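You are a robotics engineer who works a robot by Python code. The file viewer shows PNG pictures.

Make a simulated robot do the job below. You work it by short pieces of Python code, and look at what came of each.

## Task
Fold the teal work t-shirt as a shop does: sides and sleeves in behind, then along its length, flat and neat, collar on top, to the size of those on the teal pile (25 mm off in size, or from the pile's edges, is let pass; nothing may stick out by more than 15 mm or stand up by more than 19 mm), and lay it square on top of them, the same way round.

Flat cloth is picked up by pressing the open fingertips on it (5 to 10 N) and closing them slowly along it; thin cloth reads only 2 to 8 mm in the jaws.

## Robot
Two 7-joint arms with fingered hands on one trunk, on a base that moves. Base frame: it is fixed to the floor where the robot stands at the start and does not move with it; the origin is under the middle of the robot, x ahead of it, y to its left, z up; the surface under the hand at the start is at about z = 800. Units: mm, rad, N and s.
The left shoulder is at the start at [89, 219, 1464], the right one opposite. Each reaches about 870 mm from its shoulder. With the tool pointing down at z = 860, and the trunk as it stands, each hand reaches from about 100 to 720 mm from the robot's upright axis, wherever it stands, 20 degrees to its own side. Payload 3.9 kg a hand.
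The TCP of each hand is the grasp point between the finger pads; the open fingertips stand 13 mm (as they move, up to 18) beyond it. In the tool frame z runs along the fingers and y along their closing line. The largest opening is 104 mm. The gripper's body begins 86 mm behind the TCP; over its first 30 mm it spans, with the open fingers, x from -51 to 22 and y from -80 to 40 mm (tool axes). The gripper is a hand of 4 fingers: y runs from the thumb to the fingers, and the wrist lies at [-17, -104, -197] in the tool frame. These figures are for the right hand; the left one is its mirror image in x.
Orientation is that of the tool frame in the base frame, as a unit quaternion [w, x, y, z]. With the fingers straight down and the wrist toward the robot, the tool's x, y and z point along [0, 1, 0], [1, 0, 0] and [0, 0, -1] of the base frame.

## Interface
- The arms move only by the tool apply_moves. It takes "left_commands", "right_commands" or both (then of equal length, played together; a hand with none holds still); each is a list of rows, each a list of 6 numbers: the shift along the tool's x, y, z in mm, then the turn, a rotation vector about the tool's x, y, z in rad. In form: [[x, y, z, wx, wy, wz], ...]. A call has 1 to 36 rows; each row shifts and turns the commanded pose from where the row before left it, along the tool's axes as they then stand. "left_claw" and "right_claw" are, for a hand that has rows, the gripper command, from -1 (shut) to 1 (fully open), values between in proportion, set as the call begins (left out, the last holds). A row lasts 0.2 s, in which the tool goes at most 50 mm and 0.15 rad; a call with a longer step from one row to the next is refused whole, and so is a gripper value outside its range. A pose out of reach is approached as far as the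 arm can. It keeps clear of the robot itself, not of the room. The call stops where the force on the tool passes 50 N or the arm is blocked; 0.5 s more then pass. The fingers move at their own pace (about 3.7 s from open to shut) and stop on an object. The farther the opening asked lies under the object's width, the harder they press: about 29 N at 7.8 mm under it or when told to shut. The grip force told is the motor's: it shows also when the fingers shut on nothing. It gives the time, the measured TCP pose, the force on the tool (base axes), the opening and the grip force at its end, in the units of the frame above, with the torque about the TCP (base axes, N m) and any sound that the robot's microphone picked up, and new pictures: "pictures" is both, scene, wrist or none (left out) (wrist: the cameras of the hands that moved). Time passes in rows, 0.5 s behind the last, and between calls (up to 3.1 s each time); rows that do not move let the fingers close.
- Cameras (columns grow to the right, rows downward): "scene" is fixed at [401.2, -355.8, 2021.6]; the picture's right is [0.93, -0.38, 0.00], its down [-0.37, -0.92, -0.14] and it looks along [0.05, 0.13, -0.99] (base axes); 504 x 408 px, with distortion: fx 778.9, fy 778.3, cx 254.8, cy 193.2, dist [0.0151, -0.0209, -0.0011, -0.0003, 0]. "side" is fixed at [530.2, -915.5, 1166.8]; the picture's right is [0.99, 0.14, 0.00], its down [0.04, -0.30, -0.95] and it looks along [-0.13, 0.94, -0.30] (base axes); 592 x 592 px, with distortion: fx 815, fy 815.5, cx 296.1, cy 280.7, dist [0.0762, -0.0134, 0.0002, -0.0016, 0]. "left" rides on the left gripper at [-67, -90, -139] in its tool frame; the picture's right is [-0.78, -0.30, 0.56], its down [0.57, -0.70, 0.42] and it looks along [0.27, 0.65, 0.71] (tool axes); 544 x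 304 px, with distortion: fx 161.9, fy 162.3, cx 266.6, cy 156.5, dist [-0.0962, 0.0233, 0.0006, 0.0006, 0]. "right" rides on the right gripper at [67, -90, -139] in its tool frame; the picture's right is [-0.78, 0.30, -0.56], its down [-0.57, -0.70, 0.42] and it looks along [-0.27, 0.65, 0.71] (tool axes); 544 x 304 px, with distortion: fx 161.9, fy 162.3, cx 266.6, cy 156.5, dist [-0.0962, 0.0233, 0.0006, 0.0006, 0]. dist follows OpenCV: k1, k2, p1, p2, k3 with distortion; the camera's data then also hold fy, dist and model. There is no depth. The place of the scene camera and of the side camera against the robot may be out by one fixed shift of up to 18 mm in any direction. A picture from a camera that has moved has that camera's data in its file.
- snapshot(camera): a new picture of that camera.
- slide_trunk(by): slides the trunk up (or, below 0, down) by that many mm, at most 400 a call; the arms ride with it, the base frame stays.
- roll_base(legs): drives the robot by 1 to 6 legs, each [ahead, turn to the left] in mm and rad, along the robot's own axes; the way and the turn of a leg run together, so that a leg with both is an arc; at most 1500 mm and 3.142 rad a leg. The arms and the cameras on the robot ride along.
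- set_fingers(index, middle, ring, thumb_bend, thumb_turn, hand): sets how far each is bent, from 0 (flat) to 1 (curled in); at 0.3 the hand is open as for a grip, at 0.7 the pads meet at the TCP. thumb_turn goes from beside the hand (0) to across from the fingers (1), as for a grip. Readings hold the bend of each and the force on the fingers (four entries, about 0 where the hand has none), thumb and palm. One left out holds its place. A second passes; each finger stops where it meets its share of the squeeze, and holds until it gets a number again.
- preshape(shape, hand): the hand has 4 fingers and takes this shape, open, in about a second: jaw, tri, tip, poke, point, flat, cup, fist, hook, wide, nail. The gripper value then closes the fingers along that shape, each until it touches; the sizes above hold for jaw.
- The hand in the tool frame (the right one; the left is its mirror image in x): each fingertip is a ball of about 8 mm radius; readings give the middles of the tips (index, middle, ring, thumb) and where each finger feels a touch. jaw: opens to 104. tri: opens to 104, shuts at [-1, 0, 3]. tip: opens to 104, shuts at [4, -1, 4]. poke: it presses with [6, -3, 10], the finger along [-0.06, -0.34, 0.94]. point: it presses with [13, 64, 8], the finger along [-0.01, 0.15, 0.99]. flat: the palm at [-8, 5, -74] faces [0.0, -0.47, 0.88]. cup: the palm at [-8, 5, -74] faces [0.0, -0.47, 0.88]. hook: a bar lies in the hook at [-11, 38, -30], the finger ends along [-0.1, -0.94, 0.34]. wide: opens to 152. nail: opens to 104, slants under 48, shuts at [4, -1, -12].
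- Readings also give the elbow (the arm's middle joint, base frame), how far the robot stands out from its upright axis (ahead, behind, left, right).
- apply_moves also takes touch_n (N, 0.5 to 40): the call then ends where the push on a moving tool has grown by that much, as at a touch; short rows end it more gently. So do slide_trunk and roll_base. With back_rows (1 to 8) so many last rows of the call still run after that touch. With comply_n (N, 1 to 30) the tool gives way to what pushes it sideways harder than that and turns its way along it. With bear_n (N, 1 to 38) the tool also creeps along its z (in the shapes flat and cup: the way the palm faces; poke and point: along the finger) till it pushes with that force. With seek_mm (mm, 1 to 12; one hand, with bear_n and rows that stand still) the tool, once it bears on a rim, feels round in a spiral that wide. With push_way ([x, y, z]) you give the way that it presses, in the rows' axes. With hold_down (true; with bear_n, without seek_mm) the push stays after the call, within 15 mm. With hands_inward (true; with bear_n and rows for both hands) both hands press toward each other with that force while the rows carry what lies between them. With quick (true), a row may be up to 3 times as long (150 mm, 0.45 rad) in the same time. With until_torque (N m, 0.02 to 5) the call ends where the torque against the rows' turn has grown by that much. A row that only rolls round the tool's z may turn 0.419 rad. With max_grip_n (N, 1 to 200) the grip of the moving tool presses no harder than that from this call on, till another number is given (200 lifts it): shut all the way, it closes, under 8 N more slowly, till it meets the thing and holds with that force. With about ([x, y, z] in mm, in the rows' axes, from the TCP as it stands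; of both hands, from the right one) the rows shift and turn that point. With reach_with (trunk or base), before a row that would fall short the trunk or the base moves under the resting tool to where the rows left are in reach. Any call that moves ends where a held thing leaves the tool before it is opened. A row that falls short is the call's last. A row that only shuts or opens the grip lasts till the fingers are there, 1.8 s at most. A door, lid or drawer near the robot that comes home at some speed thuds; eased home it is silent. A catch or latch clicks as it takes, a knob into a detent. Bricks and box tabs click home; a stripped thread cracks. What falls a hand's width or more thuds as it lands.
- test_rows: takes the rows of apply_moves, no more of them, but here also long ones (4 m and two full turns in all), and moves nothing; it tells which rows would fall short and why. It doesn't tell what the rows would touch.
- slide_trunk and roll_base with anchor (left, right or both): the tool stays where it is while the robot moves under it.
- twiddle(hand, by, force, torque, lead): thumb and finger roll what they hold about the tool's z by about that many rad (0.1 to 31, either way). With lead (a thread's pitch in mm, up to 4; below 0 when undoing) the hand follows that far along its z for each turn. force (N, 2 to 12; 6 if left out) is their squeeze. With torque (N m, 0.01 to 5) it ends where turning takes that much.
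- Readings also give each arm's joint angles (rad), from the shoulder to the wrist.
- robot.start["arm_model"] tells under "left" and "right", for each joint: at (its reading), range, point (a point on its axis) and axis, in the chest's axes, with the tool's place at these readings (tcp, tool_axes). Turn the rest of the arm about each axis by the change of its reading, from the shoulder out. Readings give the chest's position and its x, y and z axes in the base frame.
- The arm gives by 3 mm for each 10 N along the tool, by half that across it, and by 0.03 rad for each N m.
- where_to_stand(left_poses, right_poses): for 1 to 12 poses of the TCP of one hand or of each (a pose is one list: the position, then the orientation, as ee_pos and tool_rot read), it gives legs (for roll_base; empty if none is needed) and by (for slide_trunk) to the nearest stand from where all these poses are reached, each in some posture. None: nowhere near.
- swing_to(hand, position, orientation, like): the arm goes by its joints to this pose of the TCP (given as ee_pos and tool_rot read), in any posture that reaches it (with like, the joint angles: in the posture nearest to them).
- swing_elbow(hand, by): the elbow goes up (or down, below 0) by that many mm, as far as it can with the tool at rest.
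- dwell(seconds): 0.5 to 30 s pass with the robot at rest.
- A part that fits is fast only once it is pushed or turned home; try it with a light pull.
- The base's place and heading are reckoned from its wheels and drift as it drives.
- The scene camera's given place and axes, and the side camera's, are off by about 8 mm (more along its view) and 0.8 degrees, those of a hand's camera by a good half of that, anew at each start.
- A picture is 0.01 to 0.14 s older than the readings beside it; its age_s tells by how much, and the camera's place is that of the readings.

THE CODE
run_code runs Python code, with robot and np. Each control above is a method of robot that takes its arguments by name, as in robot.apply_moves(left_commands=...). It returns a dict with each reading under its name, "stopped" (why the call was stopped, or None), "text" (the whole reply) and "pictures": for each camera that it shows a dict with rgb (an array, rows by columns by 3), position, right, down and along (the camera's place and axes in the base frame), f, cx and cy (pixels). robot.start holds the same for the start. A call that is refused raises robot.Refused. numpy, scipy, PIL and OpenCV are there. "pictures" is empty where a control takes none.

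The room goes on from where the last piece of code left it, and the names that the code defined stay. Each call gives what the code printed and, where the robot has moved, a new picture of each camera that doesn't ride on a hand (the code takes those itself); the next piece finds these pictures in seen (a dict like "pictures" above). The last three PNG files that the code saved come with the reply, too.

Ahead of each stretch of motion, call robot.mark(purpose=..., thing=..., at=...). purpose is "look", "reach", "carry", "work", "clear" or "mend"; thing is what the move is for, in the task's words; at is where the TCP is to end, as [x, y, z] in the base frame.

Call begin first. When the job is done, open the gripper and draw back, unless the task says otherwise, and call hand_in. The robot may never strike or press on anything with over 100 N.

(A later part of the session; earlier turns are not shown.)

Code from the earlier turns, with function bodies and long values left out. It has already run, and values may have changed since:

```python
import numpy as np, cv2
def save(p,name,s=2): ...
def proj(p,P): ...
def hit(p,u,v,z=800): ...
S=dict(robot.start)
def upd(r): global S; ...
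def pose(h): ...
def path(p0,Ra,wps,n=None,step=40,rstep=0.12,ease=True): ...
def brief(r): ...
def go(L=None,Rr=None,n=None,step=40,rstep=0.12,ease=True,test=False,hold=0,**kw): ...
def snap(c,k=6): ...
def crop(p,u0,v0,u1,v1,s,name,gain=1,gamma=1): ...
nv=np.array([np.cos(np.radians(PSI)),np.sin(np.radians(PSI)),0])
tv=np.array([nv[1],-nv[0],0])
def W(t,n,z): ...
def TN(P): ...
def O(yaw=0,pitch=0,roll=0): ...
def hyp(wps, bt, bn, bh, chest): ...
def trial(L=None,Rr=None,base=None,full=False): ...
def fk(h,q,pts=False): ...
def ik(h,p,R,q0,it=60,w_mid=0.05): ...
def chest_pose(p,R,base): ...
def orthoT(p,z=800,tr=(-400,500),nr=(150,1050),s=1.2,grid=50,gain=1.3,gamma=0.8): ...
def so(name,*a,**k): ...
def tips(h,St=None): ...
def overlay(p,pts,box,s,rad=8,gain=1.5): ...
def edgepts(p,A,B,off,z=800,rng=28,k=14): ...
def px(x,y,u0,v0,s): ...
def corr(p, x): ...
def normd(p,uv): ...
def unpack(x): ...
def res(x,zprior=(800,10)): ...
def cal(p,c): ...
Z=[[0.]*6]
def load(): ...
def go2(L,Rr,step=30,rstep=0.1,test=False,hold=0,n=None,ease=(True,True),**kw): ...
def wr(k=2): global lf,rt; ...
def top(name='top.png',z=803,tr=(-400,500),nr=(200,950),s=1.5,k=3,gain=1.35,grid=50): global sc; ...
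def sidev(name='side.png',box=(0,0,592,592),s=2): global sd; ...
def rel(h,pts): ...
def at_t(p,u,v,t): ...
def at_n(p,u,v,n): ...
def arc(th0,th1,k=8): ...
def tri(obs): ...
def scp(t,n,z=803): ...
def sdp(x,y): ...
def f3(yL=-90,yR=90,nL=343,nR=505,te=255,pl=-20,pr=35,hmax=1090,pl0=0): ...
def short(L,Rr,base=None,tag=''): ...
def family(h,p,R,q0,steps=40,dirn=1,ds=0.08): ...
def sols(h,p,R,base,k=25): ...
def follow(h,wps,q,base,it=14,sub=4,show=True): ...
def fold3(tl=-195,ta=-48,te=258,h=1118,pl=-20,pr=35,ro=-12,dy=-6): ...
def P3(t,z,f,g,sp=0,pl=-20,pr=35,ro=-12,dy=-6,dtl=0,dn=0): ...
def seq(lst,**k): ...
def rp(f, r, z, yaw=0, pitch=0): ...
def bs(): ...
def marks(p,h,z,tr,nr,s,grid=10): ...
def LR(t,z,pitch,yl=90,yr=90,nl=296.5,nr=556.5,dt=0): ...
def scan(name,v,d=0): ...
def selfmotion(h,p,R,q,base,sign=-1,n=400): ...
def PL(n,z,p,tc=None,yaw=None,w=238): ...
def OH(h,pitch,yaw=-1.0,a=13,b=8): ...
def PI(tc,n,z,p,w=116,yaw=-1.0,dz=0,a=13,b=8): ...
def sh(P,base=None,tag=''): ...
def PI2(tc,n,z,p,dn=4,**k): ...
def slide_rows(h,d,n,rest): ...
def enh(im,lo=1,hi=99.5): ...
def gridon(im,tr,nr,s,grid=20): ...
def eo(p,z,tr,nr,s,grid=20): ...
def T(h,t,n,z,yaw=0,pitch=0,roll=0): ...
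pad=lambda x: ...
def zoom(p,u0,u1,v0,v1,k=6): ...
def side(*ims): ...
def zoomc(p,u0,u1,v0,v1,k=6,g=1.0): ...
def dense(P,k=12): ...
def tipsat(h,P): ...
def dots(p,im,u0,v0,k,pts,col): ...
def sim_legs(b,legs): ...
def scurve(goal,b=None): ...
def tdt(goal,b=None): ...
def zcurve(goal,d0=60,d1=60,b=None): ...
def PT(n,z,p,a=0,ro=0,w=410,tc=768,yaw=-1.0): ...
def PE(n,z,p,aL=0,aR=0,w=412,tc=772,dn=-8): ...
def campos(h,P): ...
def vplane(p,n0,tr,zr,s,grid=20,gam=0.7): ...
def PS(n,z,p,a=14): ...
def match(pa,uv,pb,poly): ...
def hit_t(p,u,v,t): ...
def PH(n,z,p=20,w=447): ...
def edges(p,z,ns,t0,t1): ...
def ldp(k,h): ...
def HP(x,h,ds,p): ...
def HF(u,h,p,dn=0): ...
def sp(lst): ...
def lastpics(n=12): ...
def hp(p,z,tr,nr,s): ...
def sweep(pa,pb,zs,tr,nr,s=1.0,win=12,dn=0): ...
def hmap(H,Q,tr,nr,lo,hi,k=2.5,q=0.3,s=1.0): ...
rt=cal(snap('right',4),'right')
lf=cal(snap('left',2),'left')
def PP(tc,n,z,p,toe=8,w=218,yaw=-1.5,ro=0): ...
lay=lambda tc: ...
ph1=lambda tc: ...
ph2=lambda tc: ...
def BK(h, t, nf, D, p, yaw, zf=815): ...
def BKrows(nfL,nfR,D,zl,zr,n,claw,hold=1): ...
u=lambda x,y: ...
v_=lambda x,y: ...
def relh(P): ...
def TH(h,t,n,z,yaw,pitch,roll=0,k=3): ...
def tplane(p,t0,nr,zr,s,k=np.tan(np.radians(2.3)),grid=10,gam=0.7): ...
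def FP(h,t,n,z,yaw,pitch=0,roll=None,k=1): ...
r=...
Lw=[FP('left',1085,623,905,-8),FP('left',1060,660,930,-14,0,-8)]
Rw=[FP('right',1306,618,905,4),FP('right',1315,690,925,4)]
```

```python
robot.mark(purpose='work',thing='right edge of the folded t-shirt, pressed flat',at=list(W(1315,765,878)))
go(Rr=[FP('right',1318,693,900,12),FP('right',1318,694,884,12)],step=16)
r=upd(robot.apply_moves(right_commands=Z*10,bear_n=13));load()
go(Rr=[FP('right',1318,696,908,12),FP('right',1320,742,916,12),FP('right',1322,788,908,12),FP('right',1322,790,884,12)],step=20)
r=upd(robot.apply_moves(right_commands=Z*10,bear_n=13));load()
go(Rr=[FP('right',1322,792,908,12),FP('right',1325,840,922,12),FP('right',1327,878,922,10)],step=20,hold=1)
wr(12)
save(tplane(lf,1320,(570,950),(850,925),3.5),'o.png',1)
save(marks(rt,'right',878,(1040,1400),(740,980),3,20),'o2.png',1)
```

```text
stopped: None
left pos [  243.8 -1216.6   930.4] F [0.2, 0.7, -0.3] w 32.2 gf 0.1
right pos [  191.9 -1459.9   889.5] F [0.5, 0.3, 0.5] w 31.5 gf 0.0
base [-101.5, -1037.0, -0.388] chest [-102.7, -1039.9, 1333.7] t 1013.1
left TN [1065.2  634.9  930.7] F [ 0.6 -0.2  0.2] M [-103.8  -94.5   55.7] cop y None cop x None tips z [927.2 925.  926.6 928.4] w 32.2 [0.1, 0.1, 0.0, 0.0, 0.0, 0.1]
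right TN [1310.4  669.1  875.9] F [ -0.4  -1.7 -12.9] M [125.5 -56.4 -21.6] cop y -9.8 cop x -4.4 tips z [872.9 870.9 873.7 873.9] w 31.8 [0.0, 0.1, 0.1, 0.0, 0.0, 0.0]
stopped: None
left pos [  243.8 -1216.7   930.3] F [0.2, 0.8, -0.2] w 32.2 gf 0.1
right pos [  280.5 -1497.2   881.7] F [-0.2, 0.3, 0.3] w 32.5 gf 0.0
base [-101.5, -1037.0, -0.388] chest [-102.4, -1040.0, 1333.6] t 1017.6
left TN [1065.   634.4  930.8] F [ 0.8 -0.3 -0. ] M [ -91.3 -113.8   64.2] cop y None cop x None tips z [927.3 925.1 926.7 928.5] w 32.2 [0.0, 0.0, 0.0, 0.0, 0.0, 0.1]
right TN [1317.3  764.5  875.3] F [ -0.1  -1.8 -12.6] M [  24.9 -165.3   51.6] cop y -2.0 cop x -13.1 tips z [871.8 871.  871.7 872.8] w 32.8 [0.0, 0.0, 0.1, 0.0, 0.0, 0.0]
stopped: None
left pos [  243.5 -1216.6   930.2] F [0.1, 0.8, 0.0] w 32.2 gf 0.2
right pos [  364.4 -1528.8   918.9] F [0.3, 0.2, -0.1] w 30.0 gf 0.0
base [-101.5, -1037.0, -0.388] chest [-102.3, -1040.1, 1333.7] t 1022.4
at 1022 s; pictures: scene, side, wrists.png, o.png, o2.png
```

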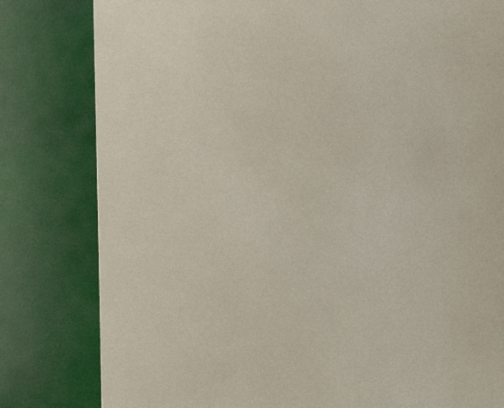

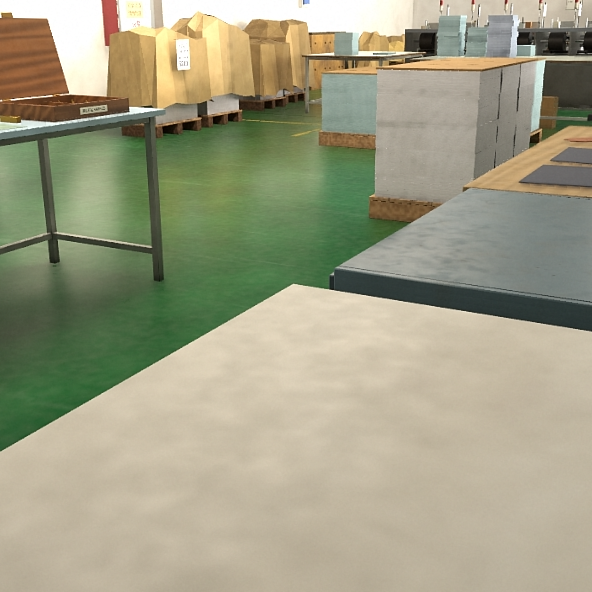

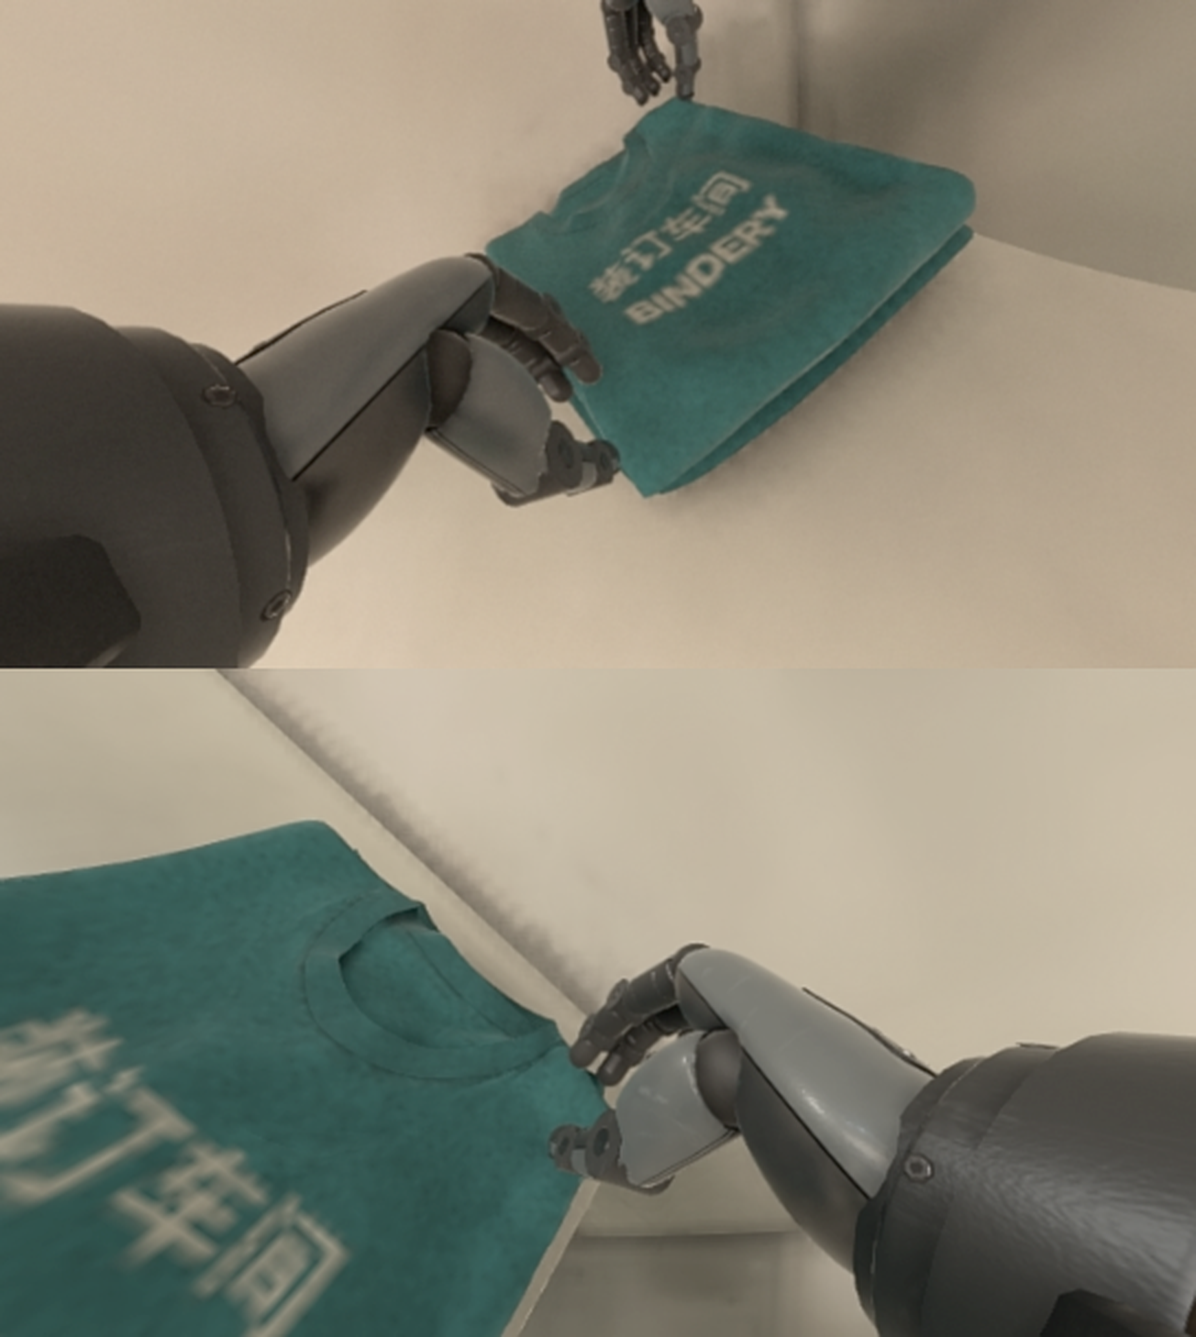

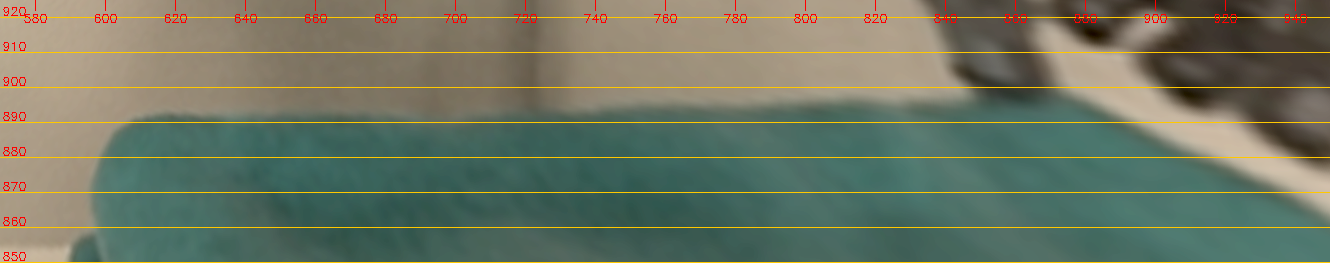

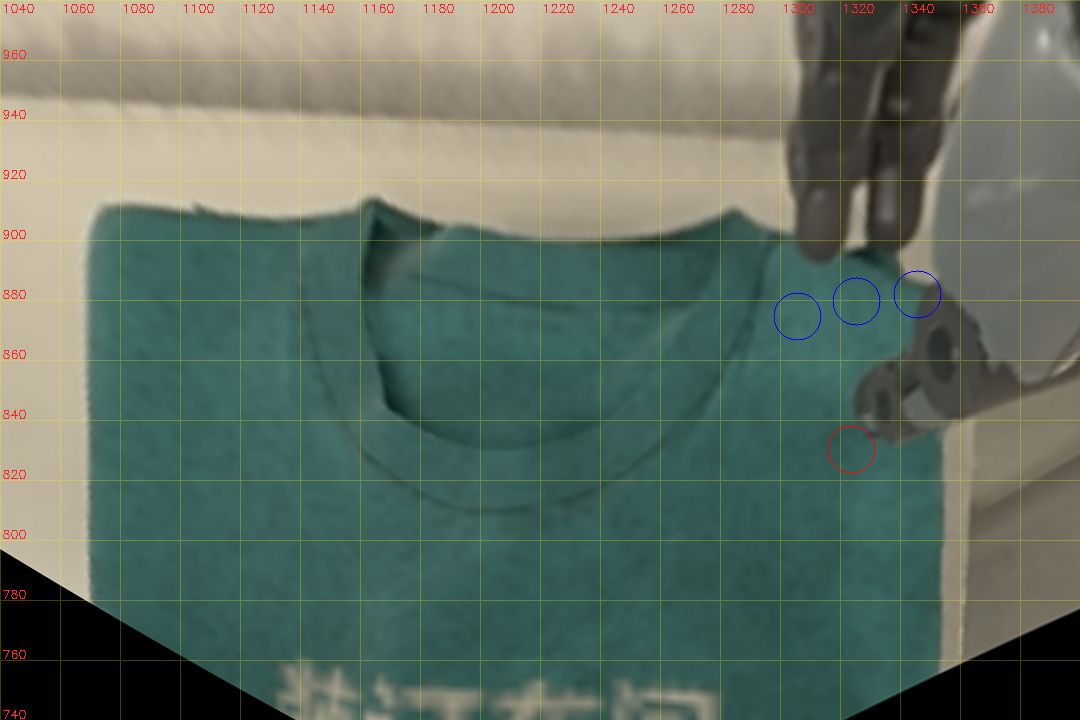

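```python
wr(24)
save(zoomc(rt,120,290,55,205,8,0.8),'z.png',1)
save(zoomc(lf,210,340,35,135,10,0.8),'z2.png',1)
print(TN(rt['position']),TN(lf['position']))
```

```text
[1278.   758.9 1070. ] [1088.8  538.6 1081.1]
at 1022 s; pictures: wrists.png, z.png, z2.png
```

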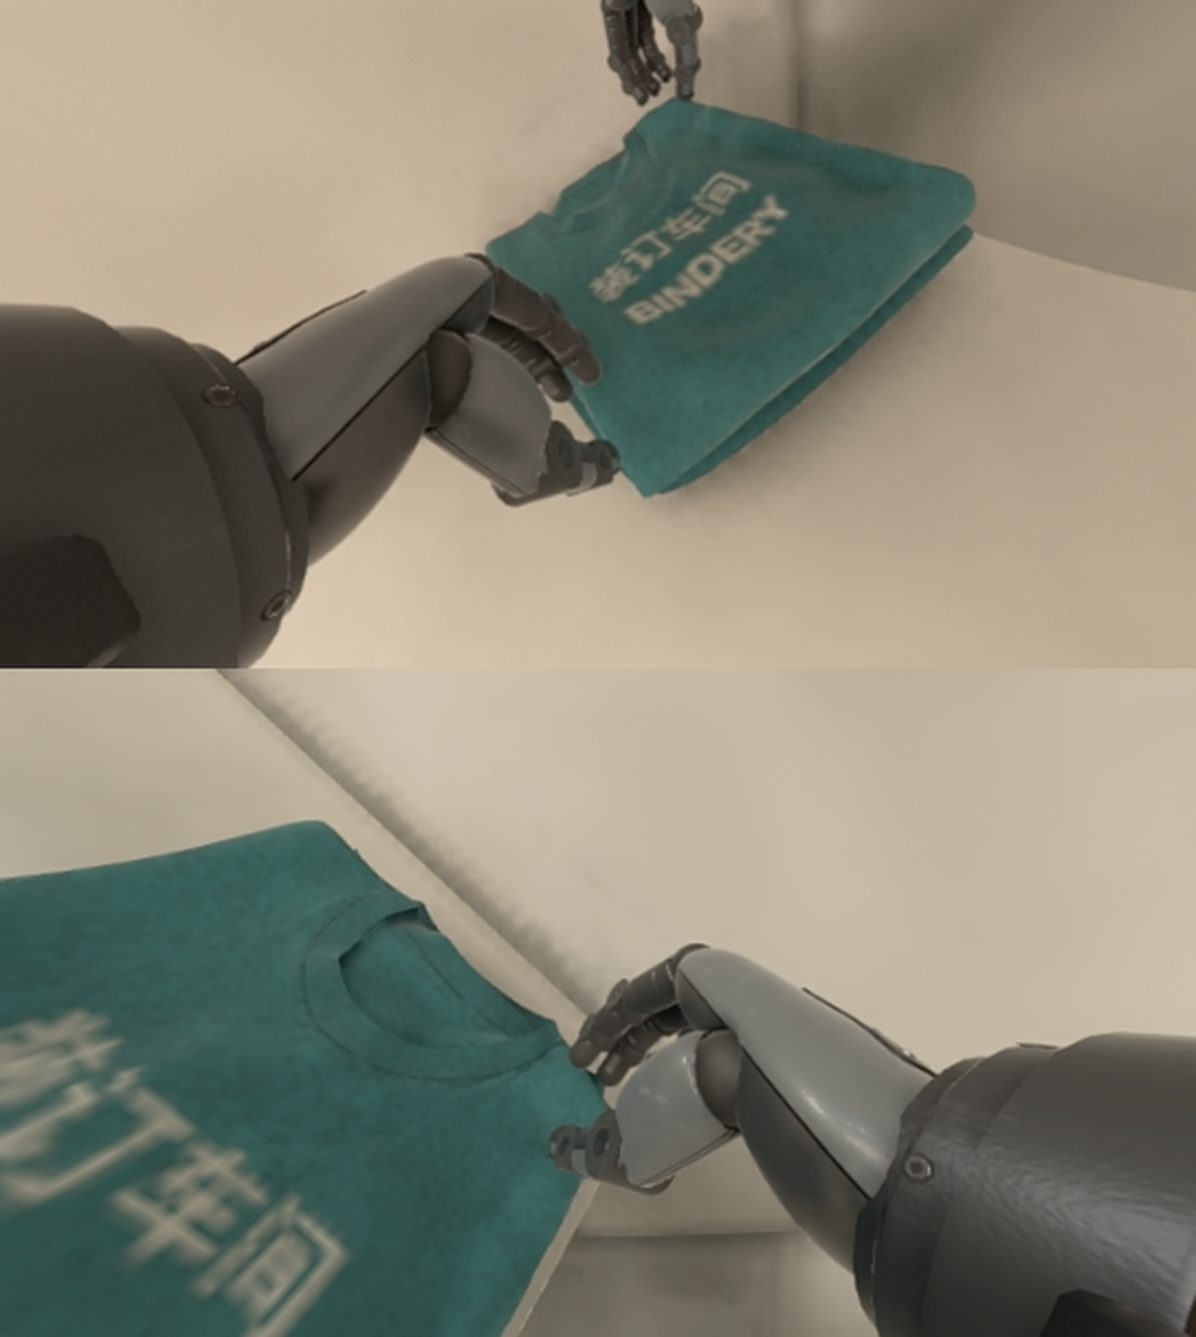

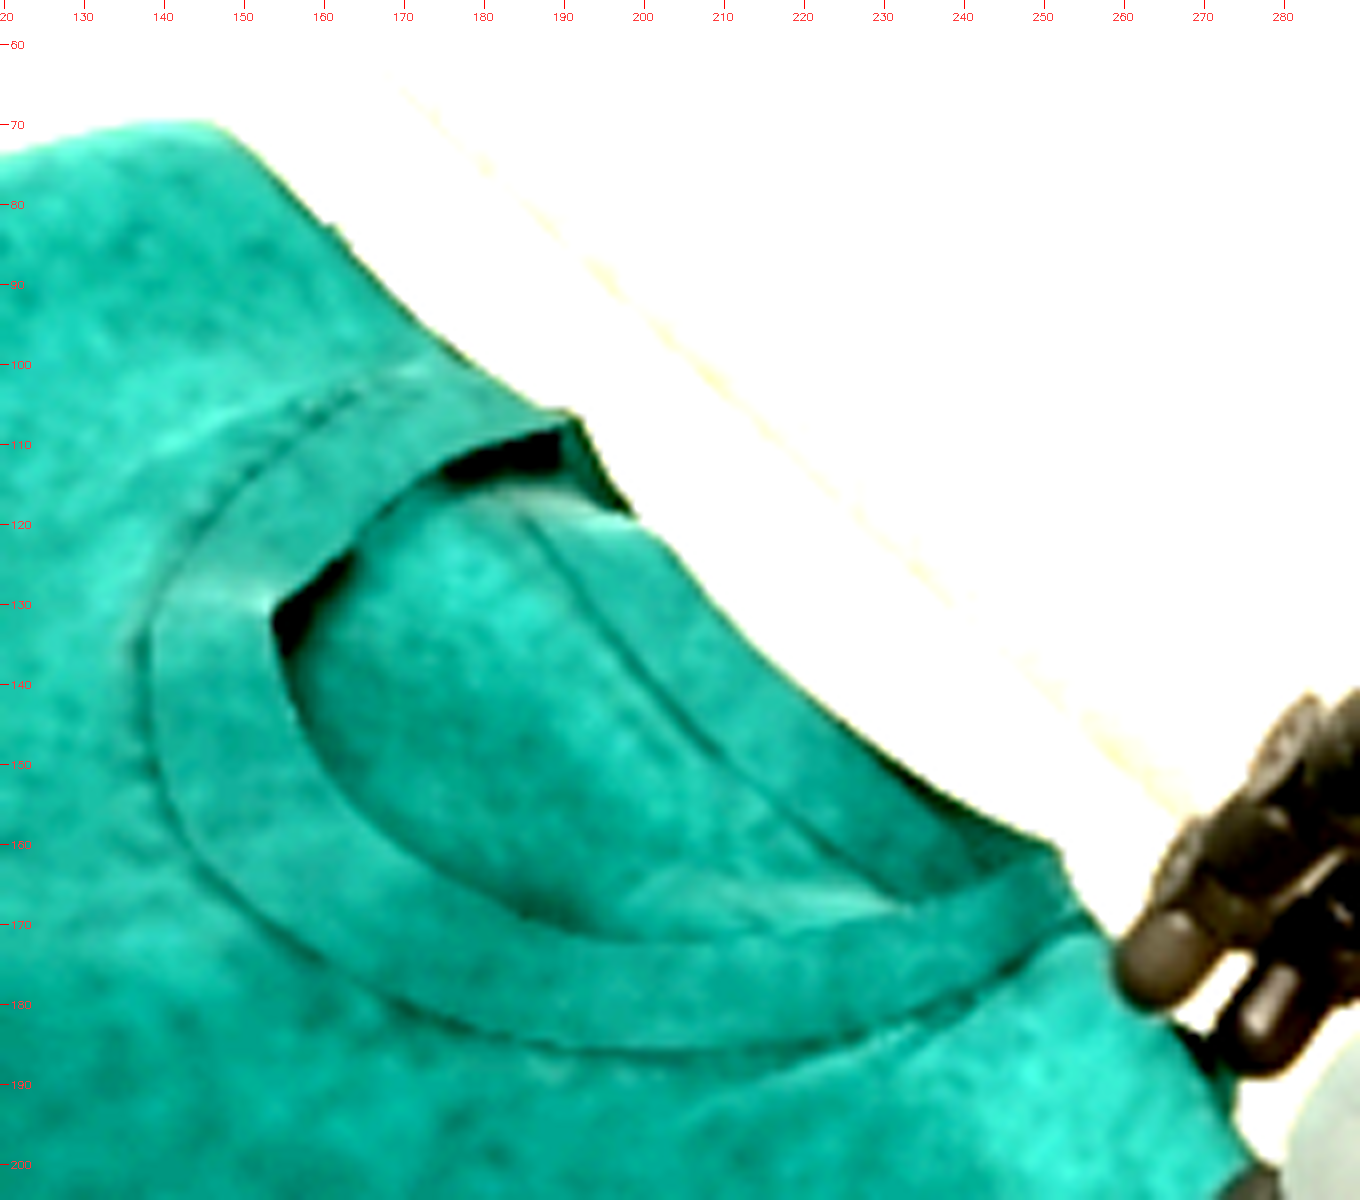

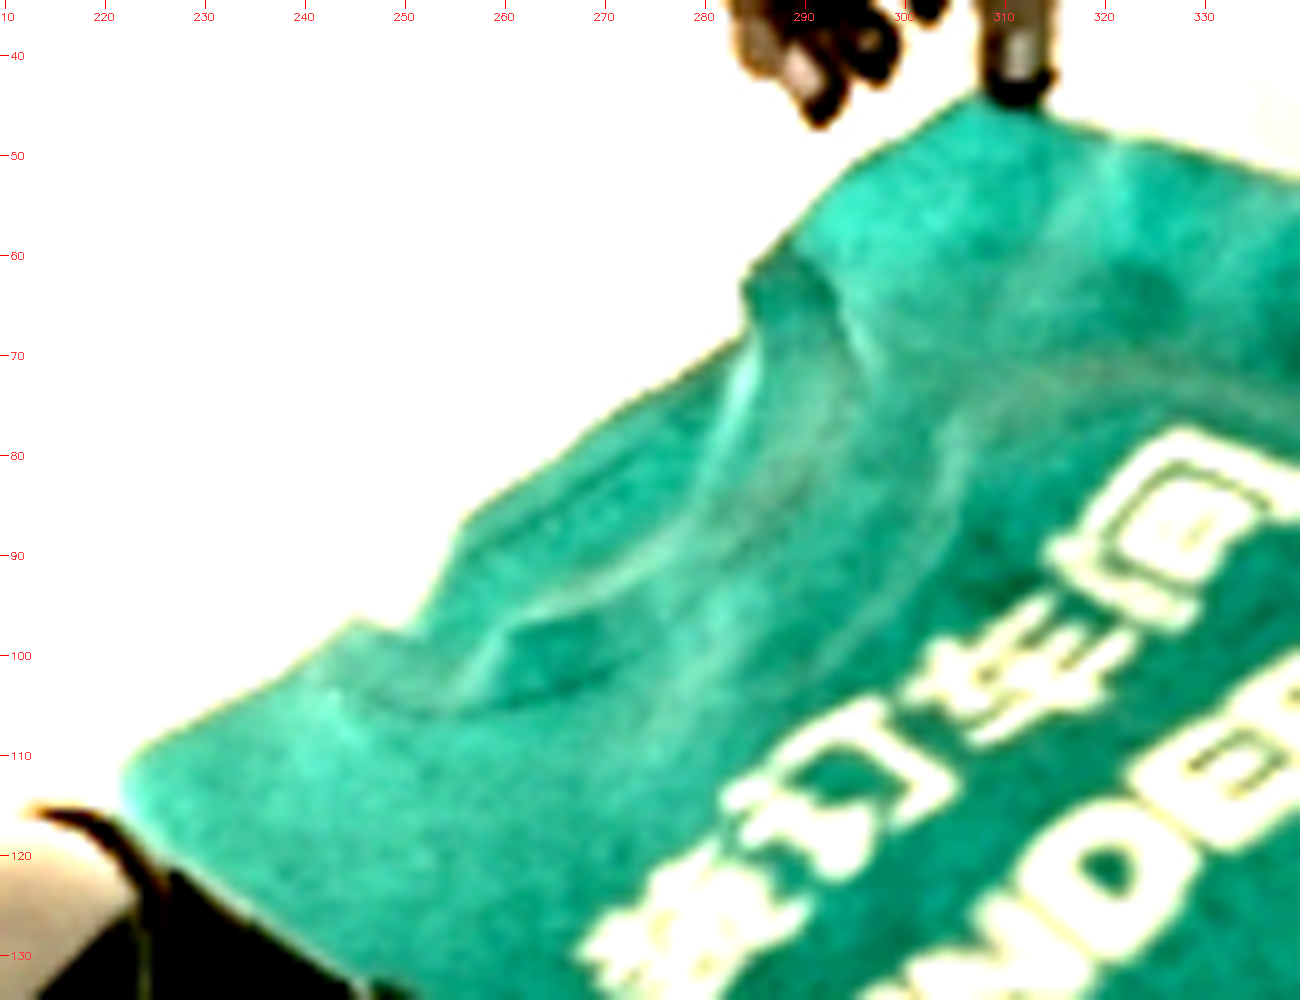

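```python
print('L tip',tri([(lf,(245,96.5)),(rt,(189.5,108))]))
print('R tip',tri([(lf,(284,63)),(rt,(249,162.5))]))
print('L shoulder',tri([(lf,(222.5,111)),(rt,(146,70))]))
print('kink',tri([(lf,(260,97)),(rt,(153.5,131))]))
print('pile tips',[TN(hit(rt,*a,847)).round() for a in [(191.5,106.5),(251.5,160.5)]])
# print features
for nm,a,b in [('jian top right',(328,77),v_(289,1208))]:
    print(nm,tri([(lf,a),(rt,b)]))
for z in (866,872,878): print(z,[TN(hit(rt,*a,z)).round() for a in [(189.5,108),(249,162.5),(146,70)]])
```

```text
L tip (array([1151.6,  924.8,  863.1]), [1.8, 2.9])
R tip (array([1281.6,  910.3,  873.4]), [1.6, 2.6])
L shoulder (array([1081.7,  905.1,  886.5]), [1.0, 1.7])
kink (array([1166.4,  846.6,  882.2]), [2.1, 3.8])
pile tips [array([1146.,  938.,  847.]), array([1286.,  933.,  847.])]
jian top right (array([1256.1,  745.8,  896.1]), [3.6, 8.2])
866 [array([1158.,  918.,  866.]), array([1285.,  912.,  866.]), array([1063.,  919.,  866.])]
872 [array([1161.,  913.,  872.]), array([1284.,  908.,  872.]), array([1070.,  914.,  872.])]
878 [array([1165.,  909.,  878.]), array([1284.,  903.,  878.]), array([1076.,  909.,  878.])]
at 1022 s; pictures: none, as the robot has not moved
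```

```python
ims=[]
for k,h in [(2159,'left'),(2161,'right'),(2237,'left'),(2269,'left'),(2271,'right')]:
    ims.append(orthoT(ldp(k,h),808,(560,940),(230,1030),0.85,grid=50))
save(np.hstack(ims),'o.png',1)
```

```text
at 1022 s; pictures: o.png
```

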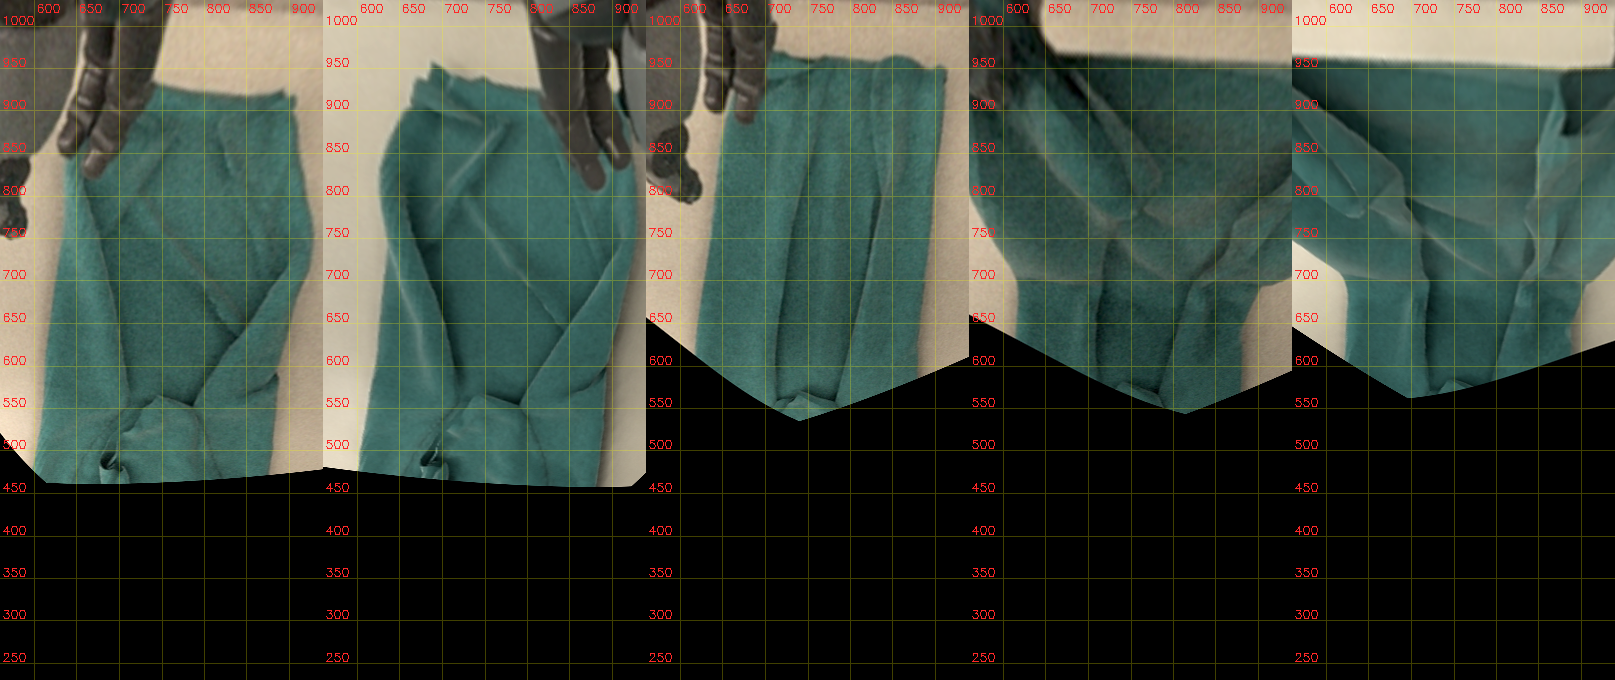

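```python
lfB=lf
robot.mark(purpose='work',thing='right shoulder of the folded t-shirt, drawn out to the length of the pile',at=list(W(1313,865,880)))
go(Rr=[FP('right',1318,873,900,4,-3),FP('right',1318,873,884,4,-3)],step=16)
r=upd(robot.apply_moves(right_commands=Z*6,bear_n=2.5));load()
lf1=cal(snap('left',8),'left')
dn_=nv*np.cos(np.radians(2.3))+tv*np.sin(np.radians(2.3))
r=upd(robot.apply_moves(right_commands=slide_rows('right',15*dn_,7,2),bear_n=2.5));load()
wr(12)
save(np.hstack([orthoT(lf1,875,(1010,1400),(540,980),2,grid=20),orthoT(lf,875,(1010,1400),(540,980),2,grid=20)]),'o2.png',1)
```

```text
stopped: None
left pos [  243.6 -1216.6   930.2] F [0.2, 0.7, -0.2] w 32.2 gf 0.1
right pos [  362.5 -1517.1   891.1] F [0.4, 0.3, 0.3] w 30.0 gf 0.2
base [-101.5, -1037.0, -0.388] chest [-102.2, -1040.1, 1333.7] t 1023.7
left TN [1065.4  635.6  930.2] F [ 0.7 -0.4 -0.1] M [-94.2 -99.8  64.6] cop y None cop x None tips z [926.6 924.5 926.1 927.9] w 32.2 [0.1, 0.0, 0.0, 0.0, 0.0, 0.1]
right TN [1309.5  847.9  885.4] F [ 0.7  0.1 -0.2] M [ 18.3 -76.9  25.4] cop y None cop x None tips z [881.2 878.6 881.  884.1] w 30.0 [0.0, 0.0, 0.1, 0.0, 0.1, 0.0]
left TN [1065.4  635.4  930.3] F [ 0.8 -0.3 -0.1] M [ -85.9 -105.3   63.5] cop y None cop x None tips z [926.7 924.6 926.2 928. ] w 32.2 [0.0, 0.0, 0.0, 0.0, 0.1, 0.0]
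right TN [1309.1  861.8  879.2] F [ 0.4 -0.9 -1.6] M [ 39.4 -41.6  14.9] cop y -24.1 cop x -25.5 tips z [875.  873.5 874.9 877.8] w 28.5 [0.0, 0.0, 0.0, 0.0, 0.0, 0.0]
at 1028 s; pictures: scene, side, wrists.png, o2.png
```

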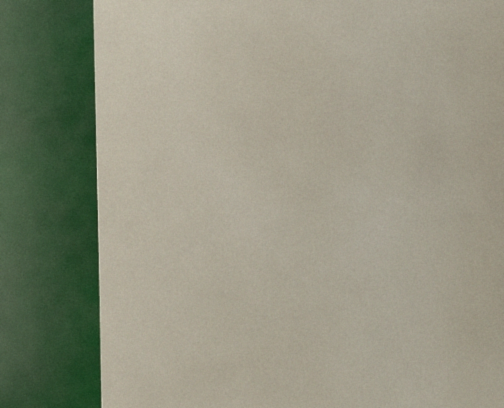

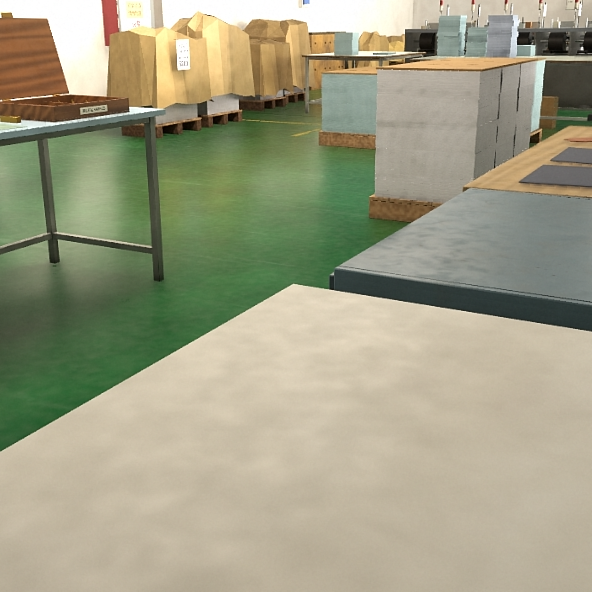

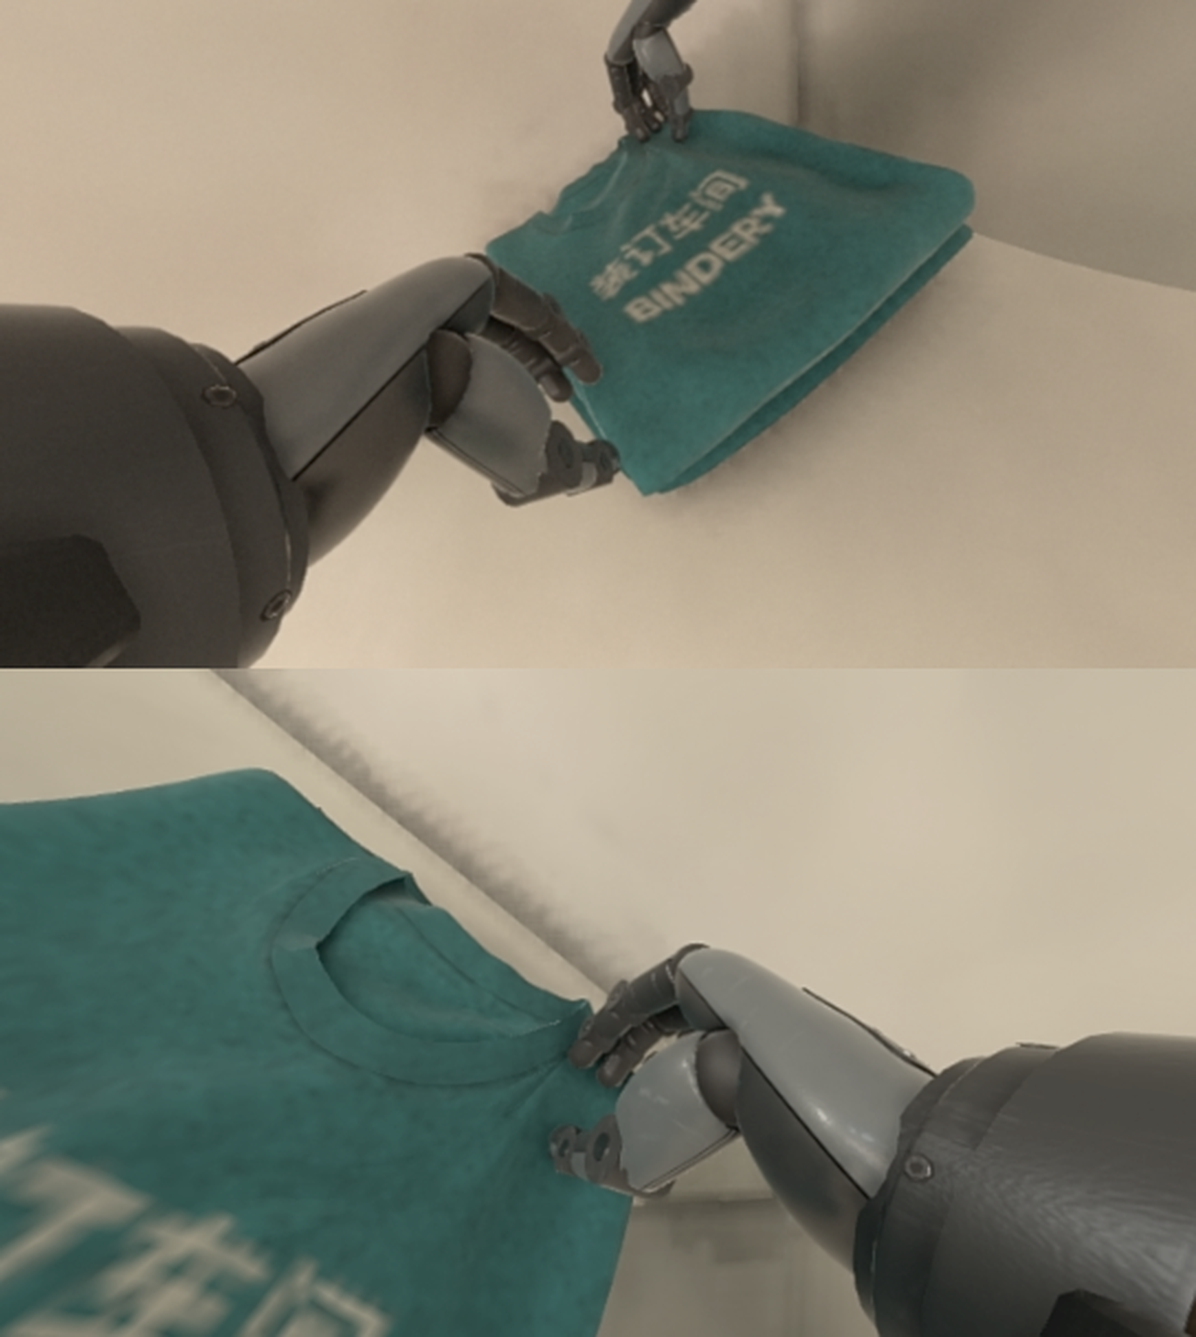

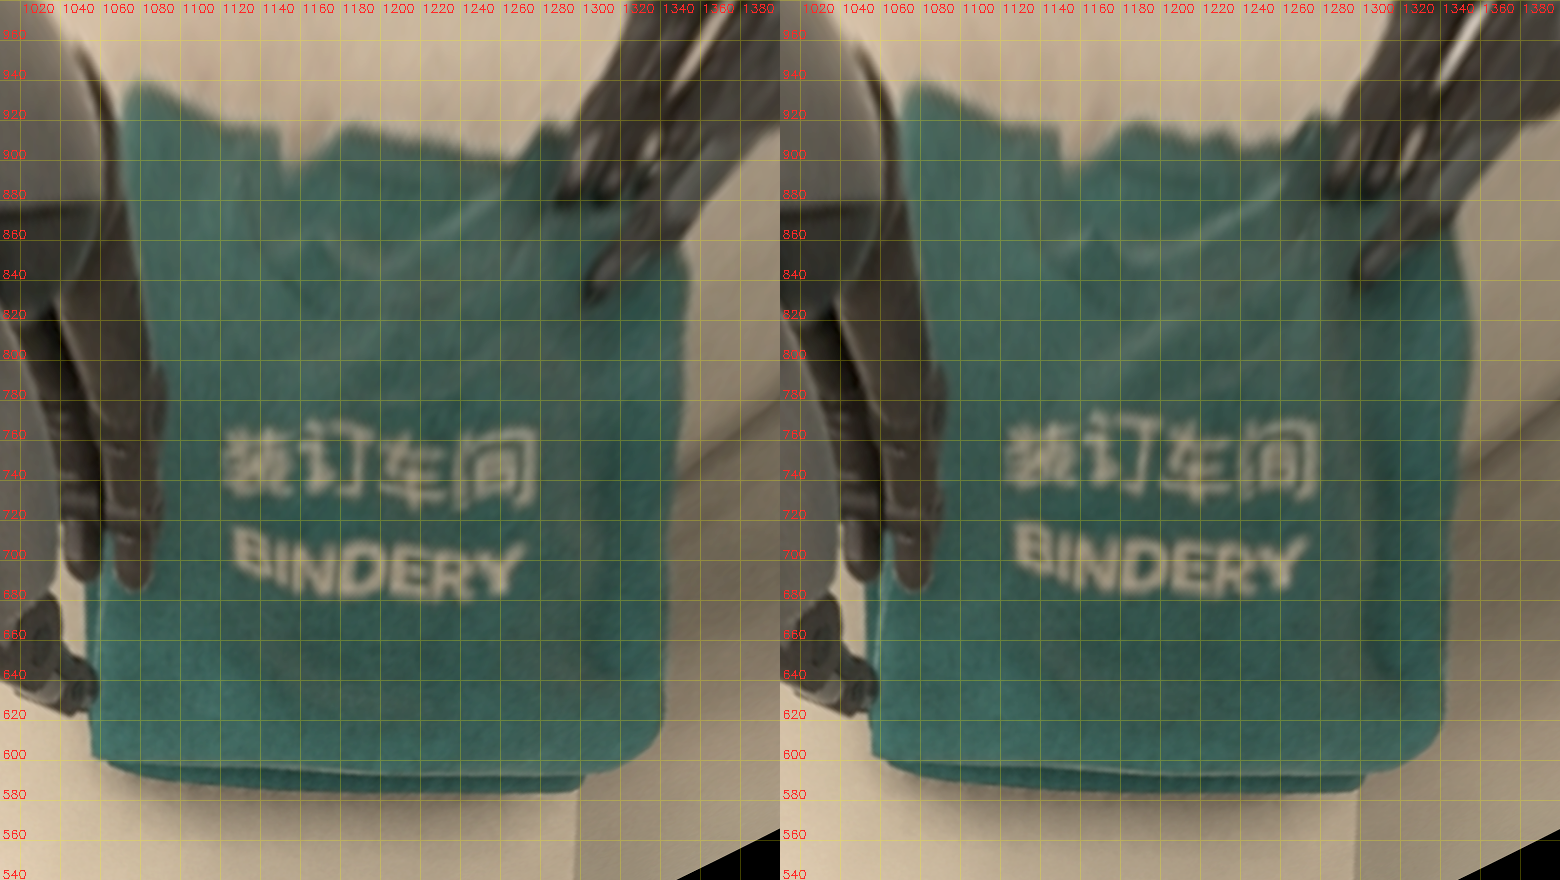

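```python
lf2,rt2=lf,rt
r=upd(robot.apply_moves(right_commands=slide_rows('right',14*dn_,7,2),bear_n=3));load()
wr(12)
save(np.hstack([orthoT(lf2,875,(1010,1400),(540,980),2,grid=20),orthoT(lf,875,(1010,1400),(540,980),2,grid=20)]),'o2.png',1)
save(np.vstack([marks(rt2,'right',870,(1040,1400),(780,980),3,20),marks(rt,'right',870,(1040,1400),(780,980),3,20)]),'o.png',1)
```

```text
left TN [1065.3  635.1  930.4] F [ 0.7 -0.4 -0.1] M [-95.5 -99.9  54.7] cop y None cop x None tips z [926.8 924.7 926.3 928.1] w 32.2 [0.0, 0.0, 0.0, 0.0, 0.1, 0.1]
right TN [1308.8  875.9  877.8] F [ 0.6 -1.9 -3.1] M [ -7.6 -89.9  44.2] cop y 2.5 cop x -29.2 tips z [872.7 872.1 873.5 876.4] w 31.0 [0.0, 0.0, 0.0, 0.1, 0.0, 0.0]
at 1030 s; pictures: scene, side, wrists.png, o2.png, o.png
```

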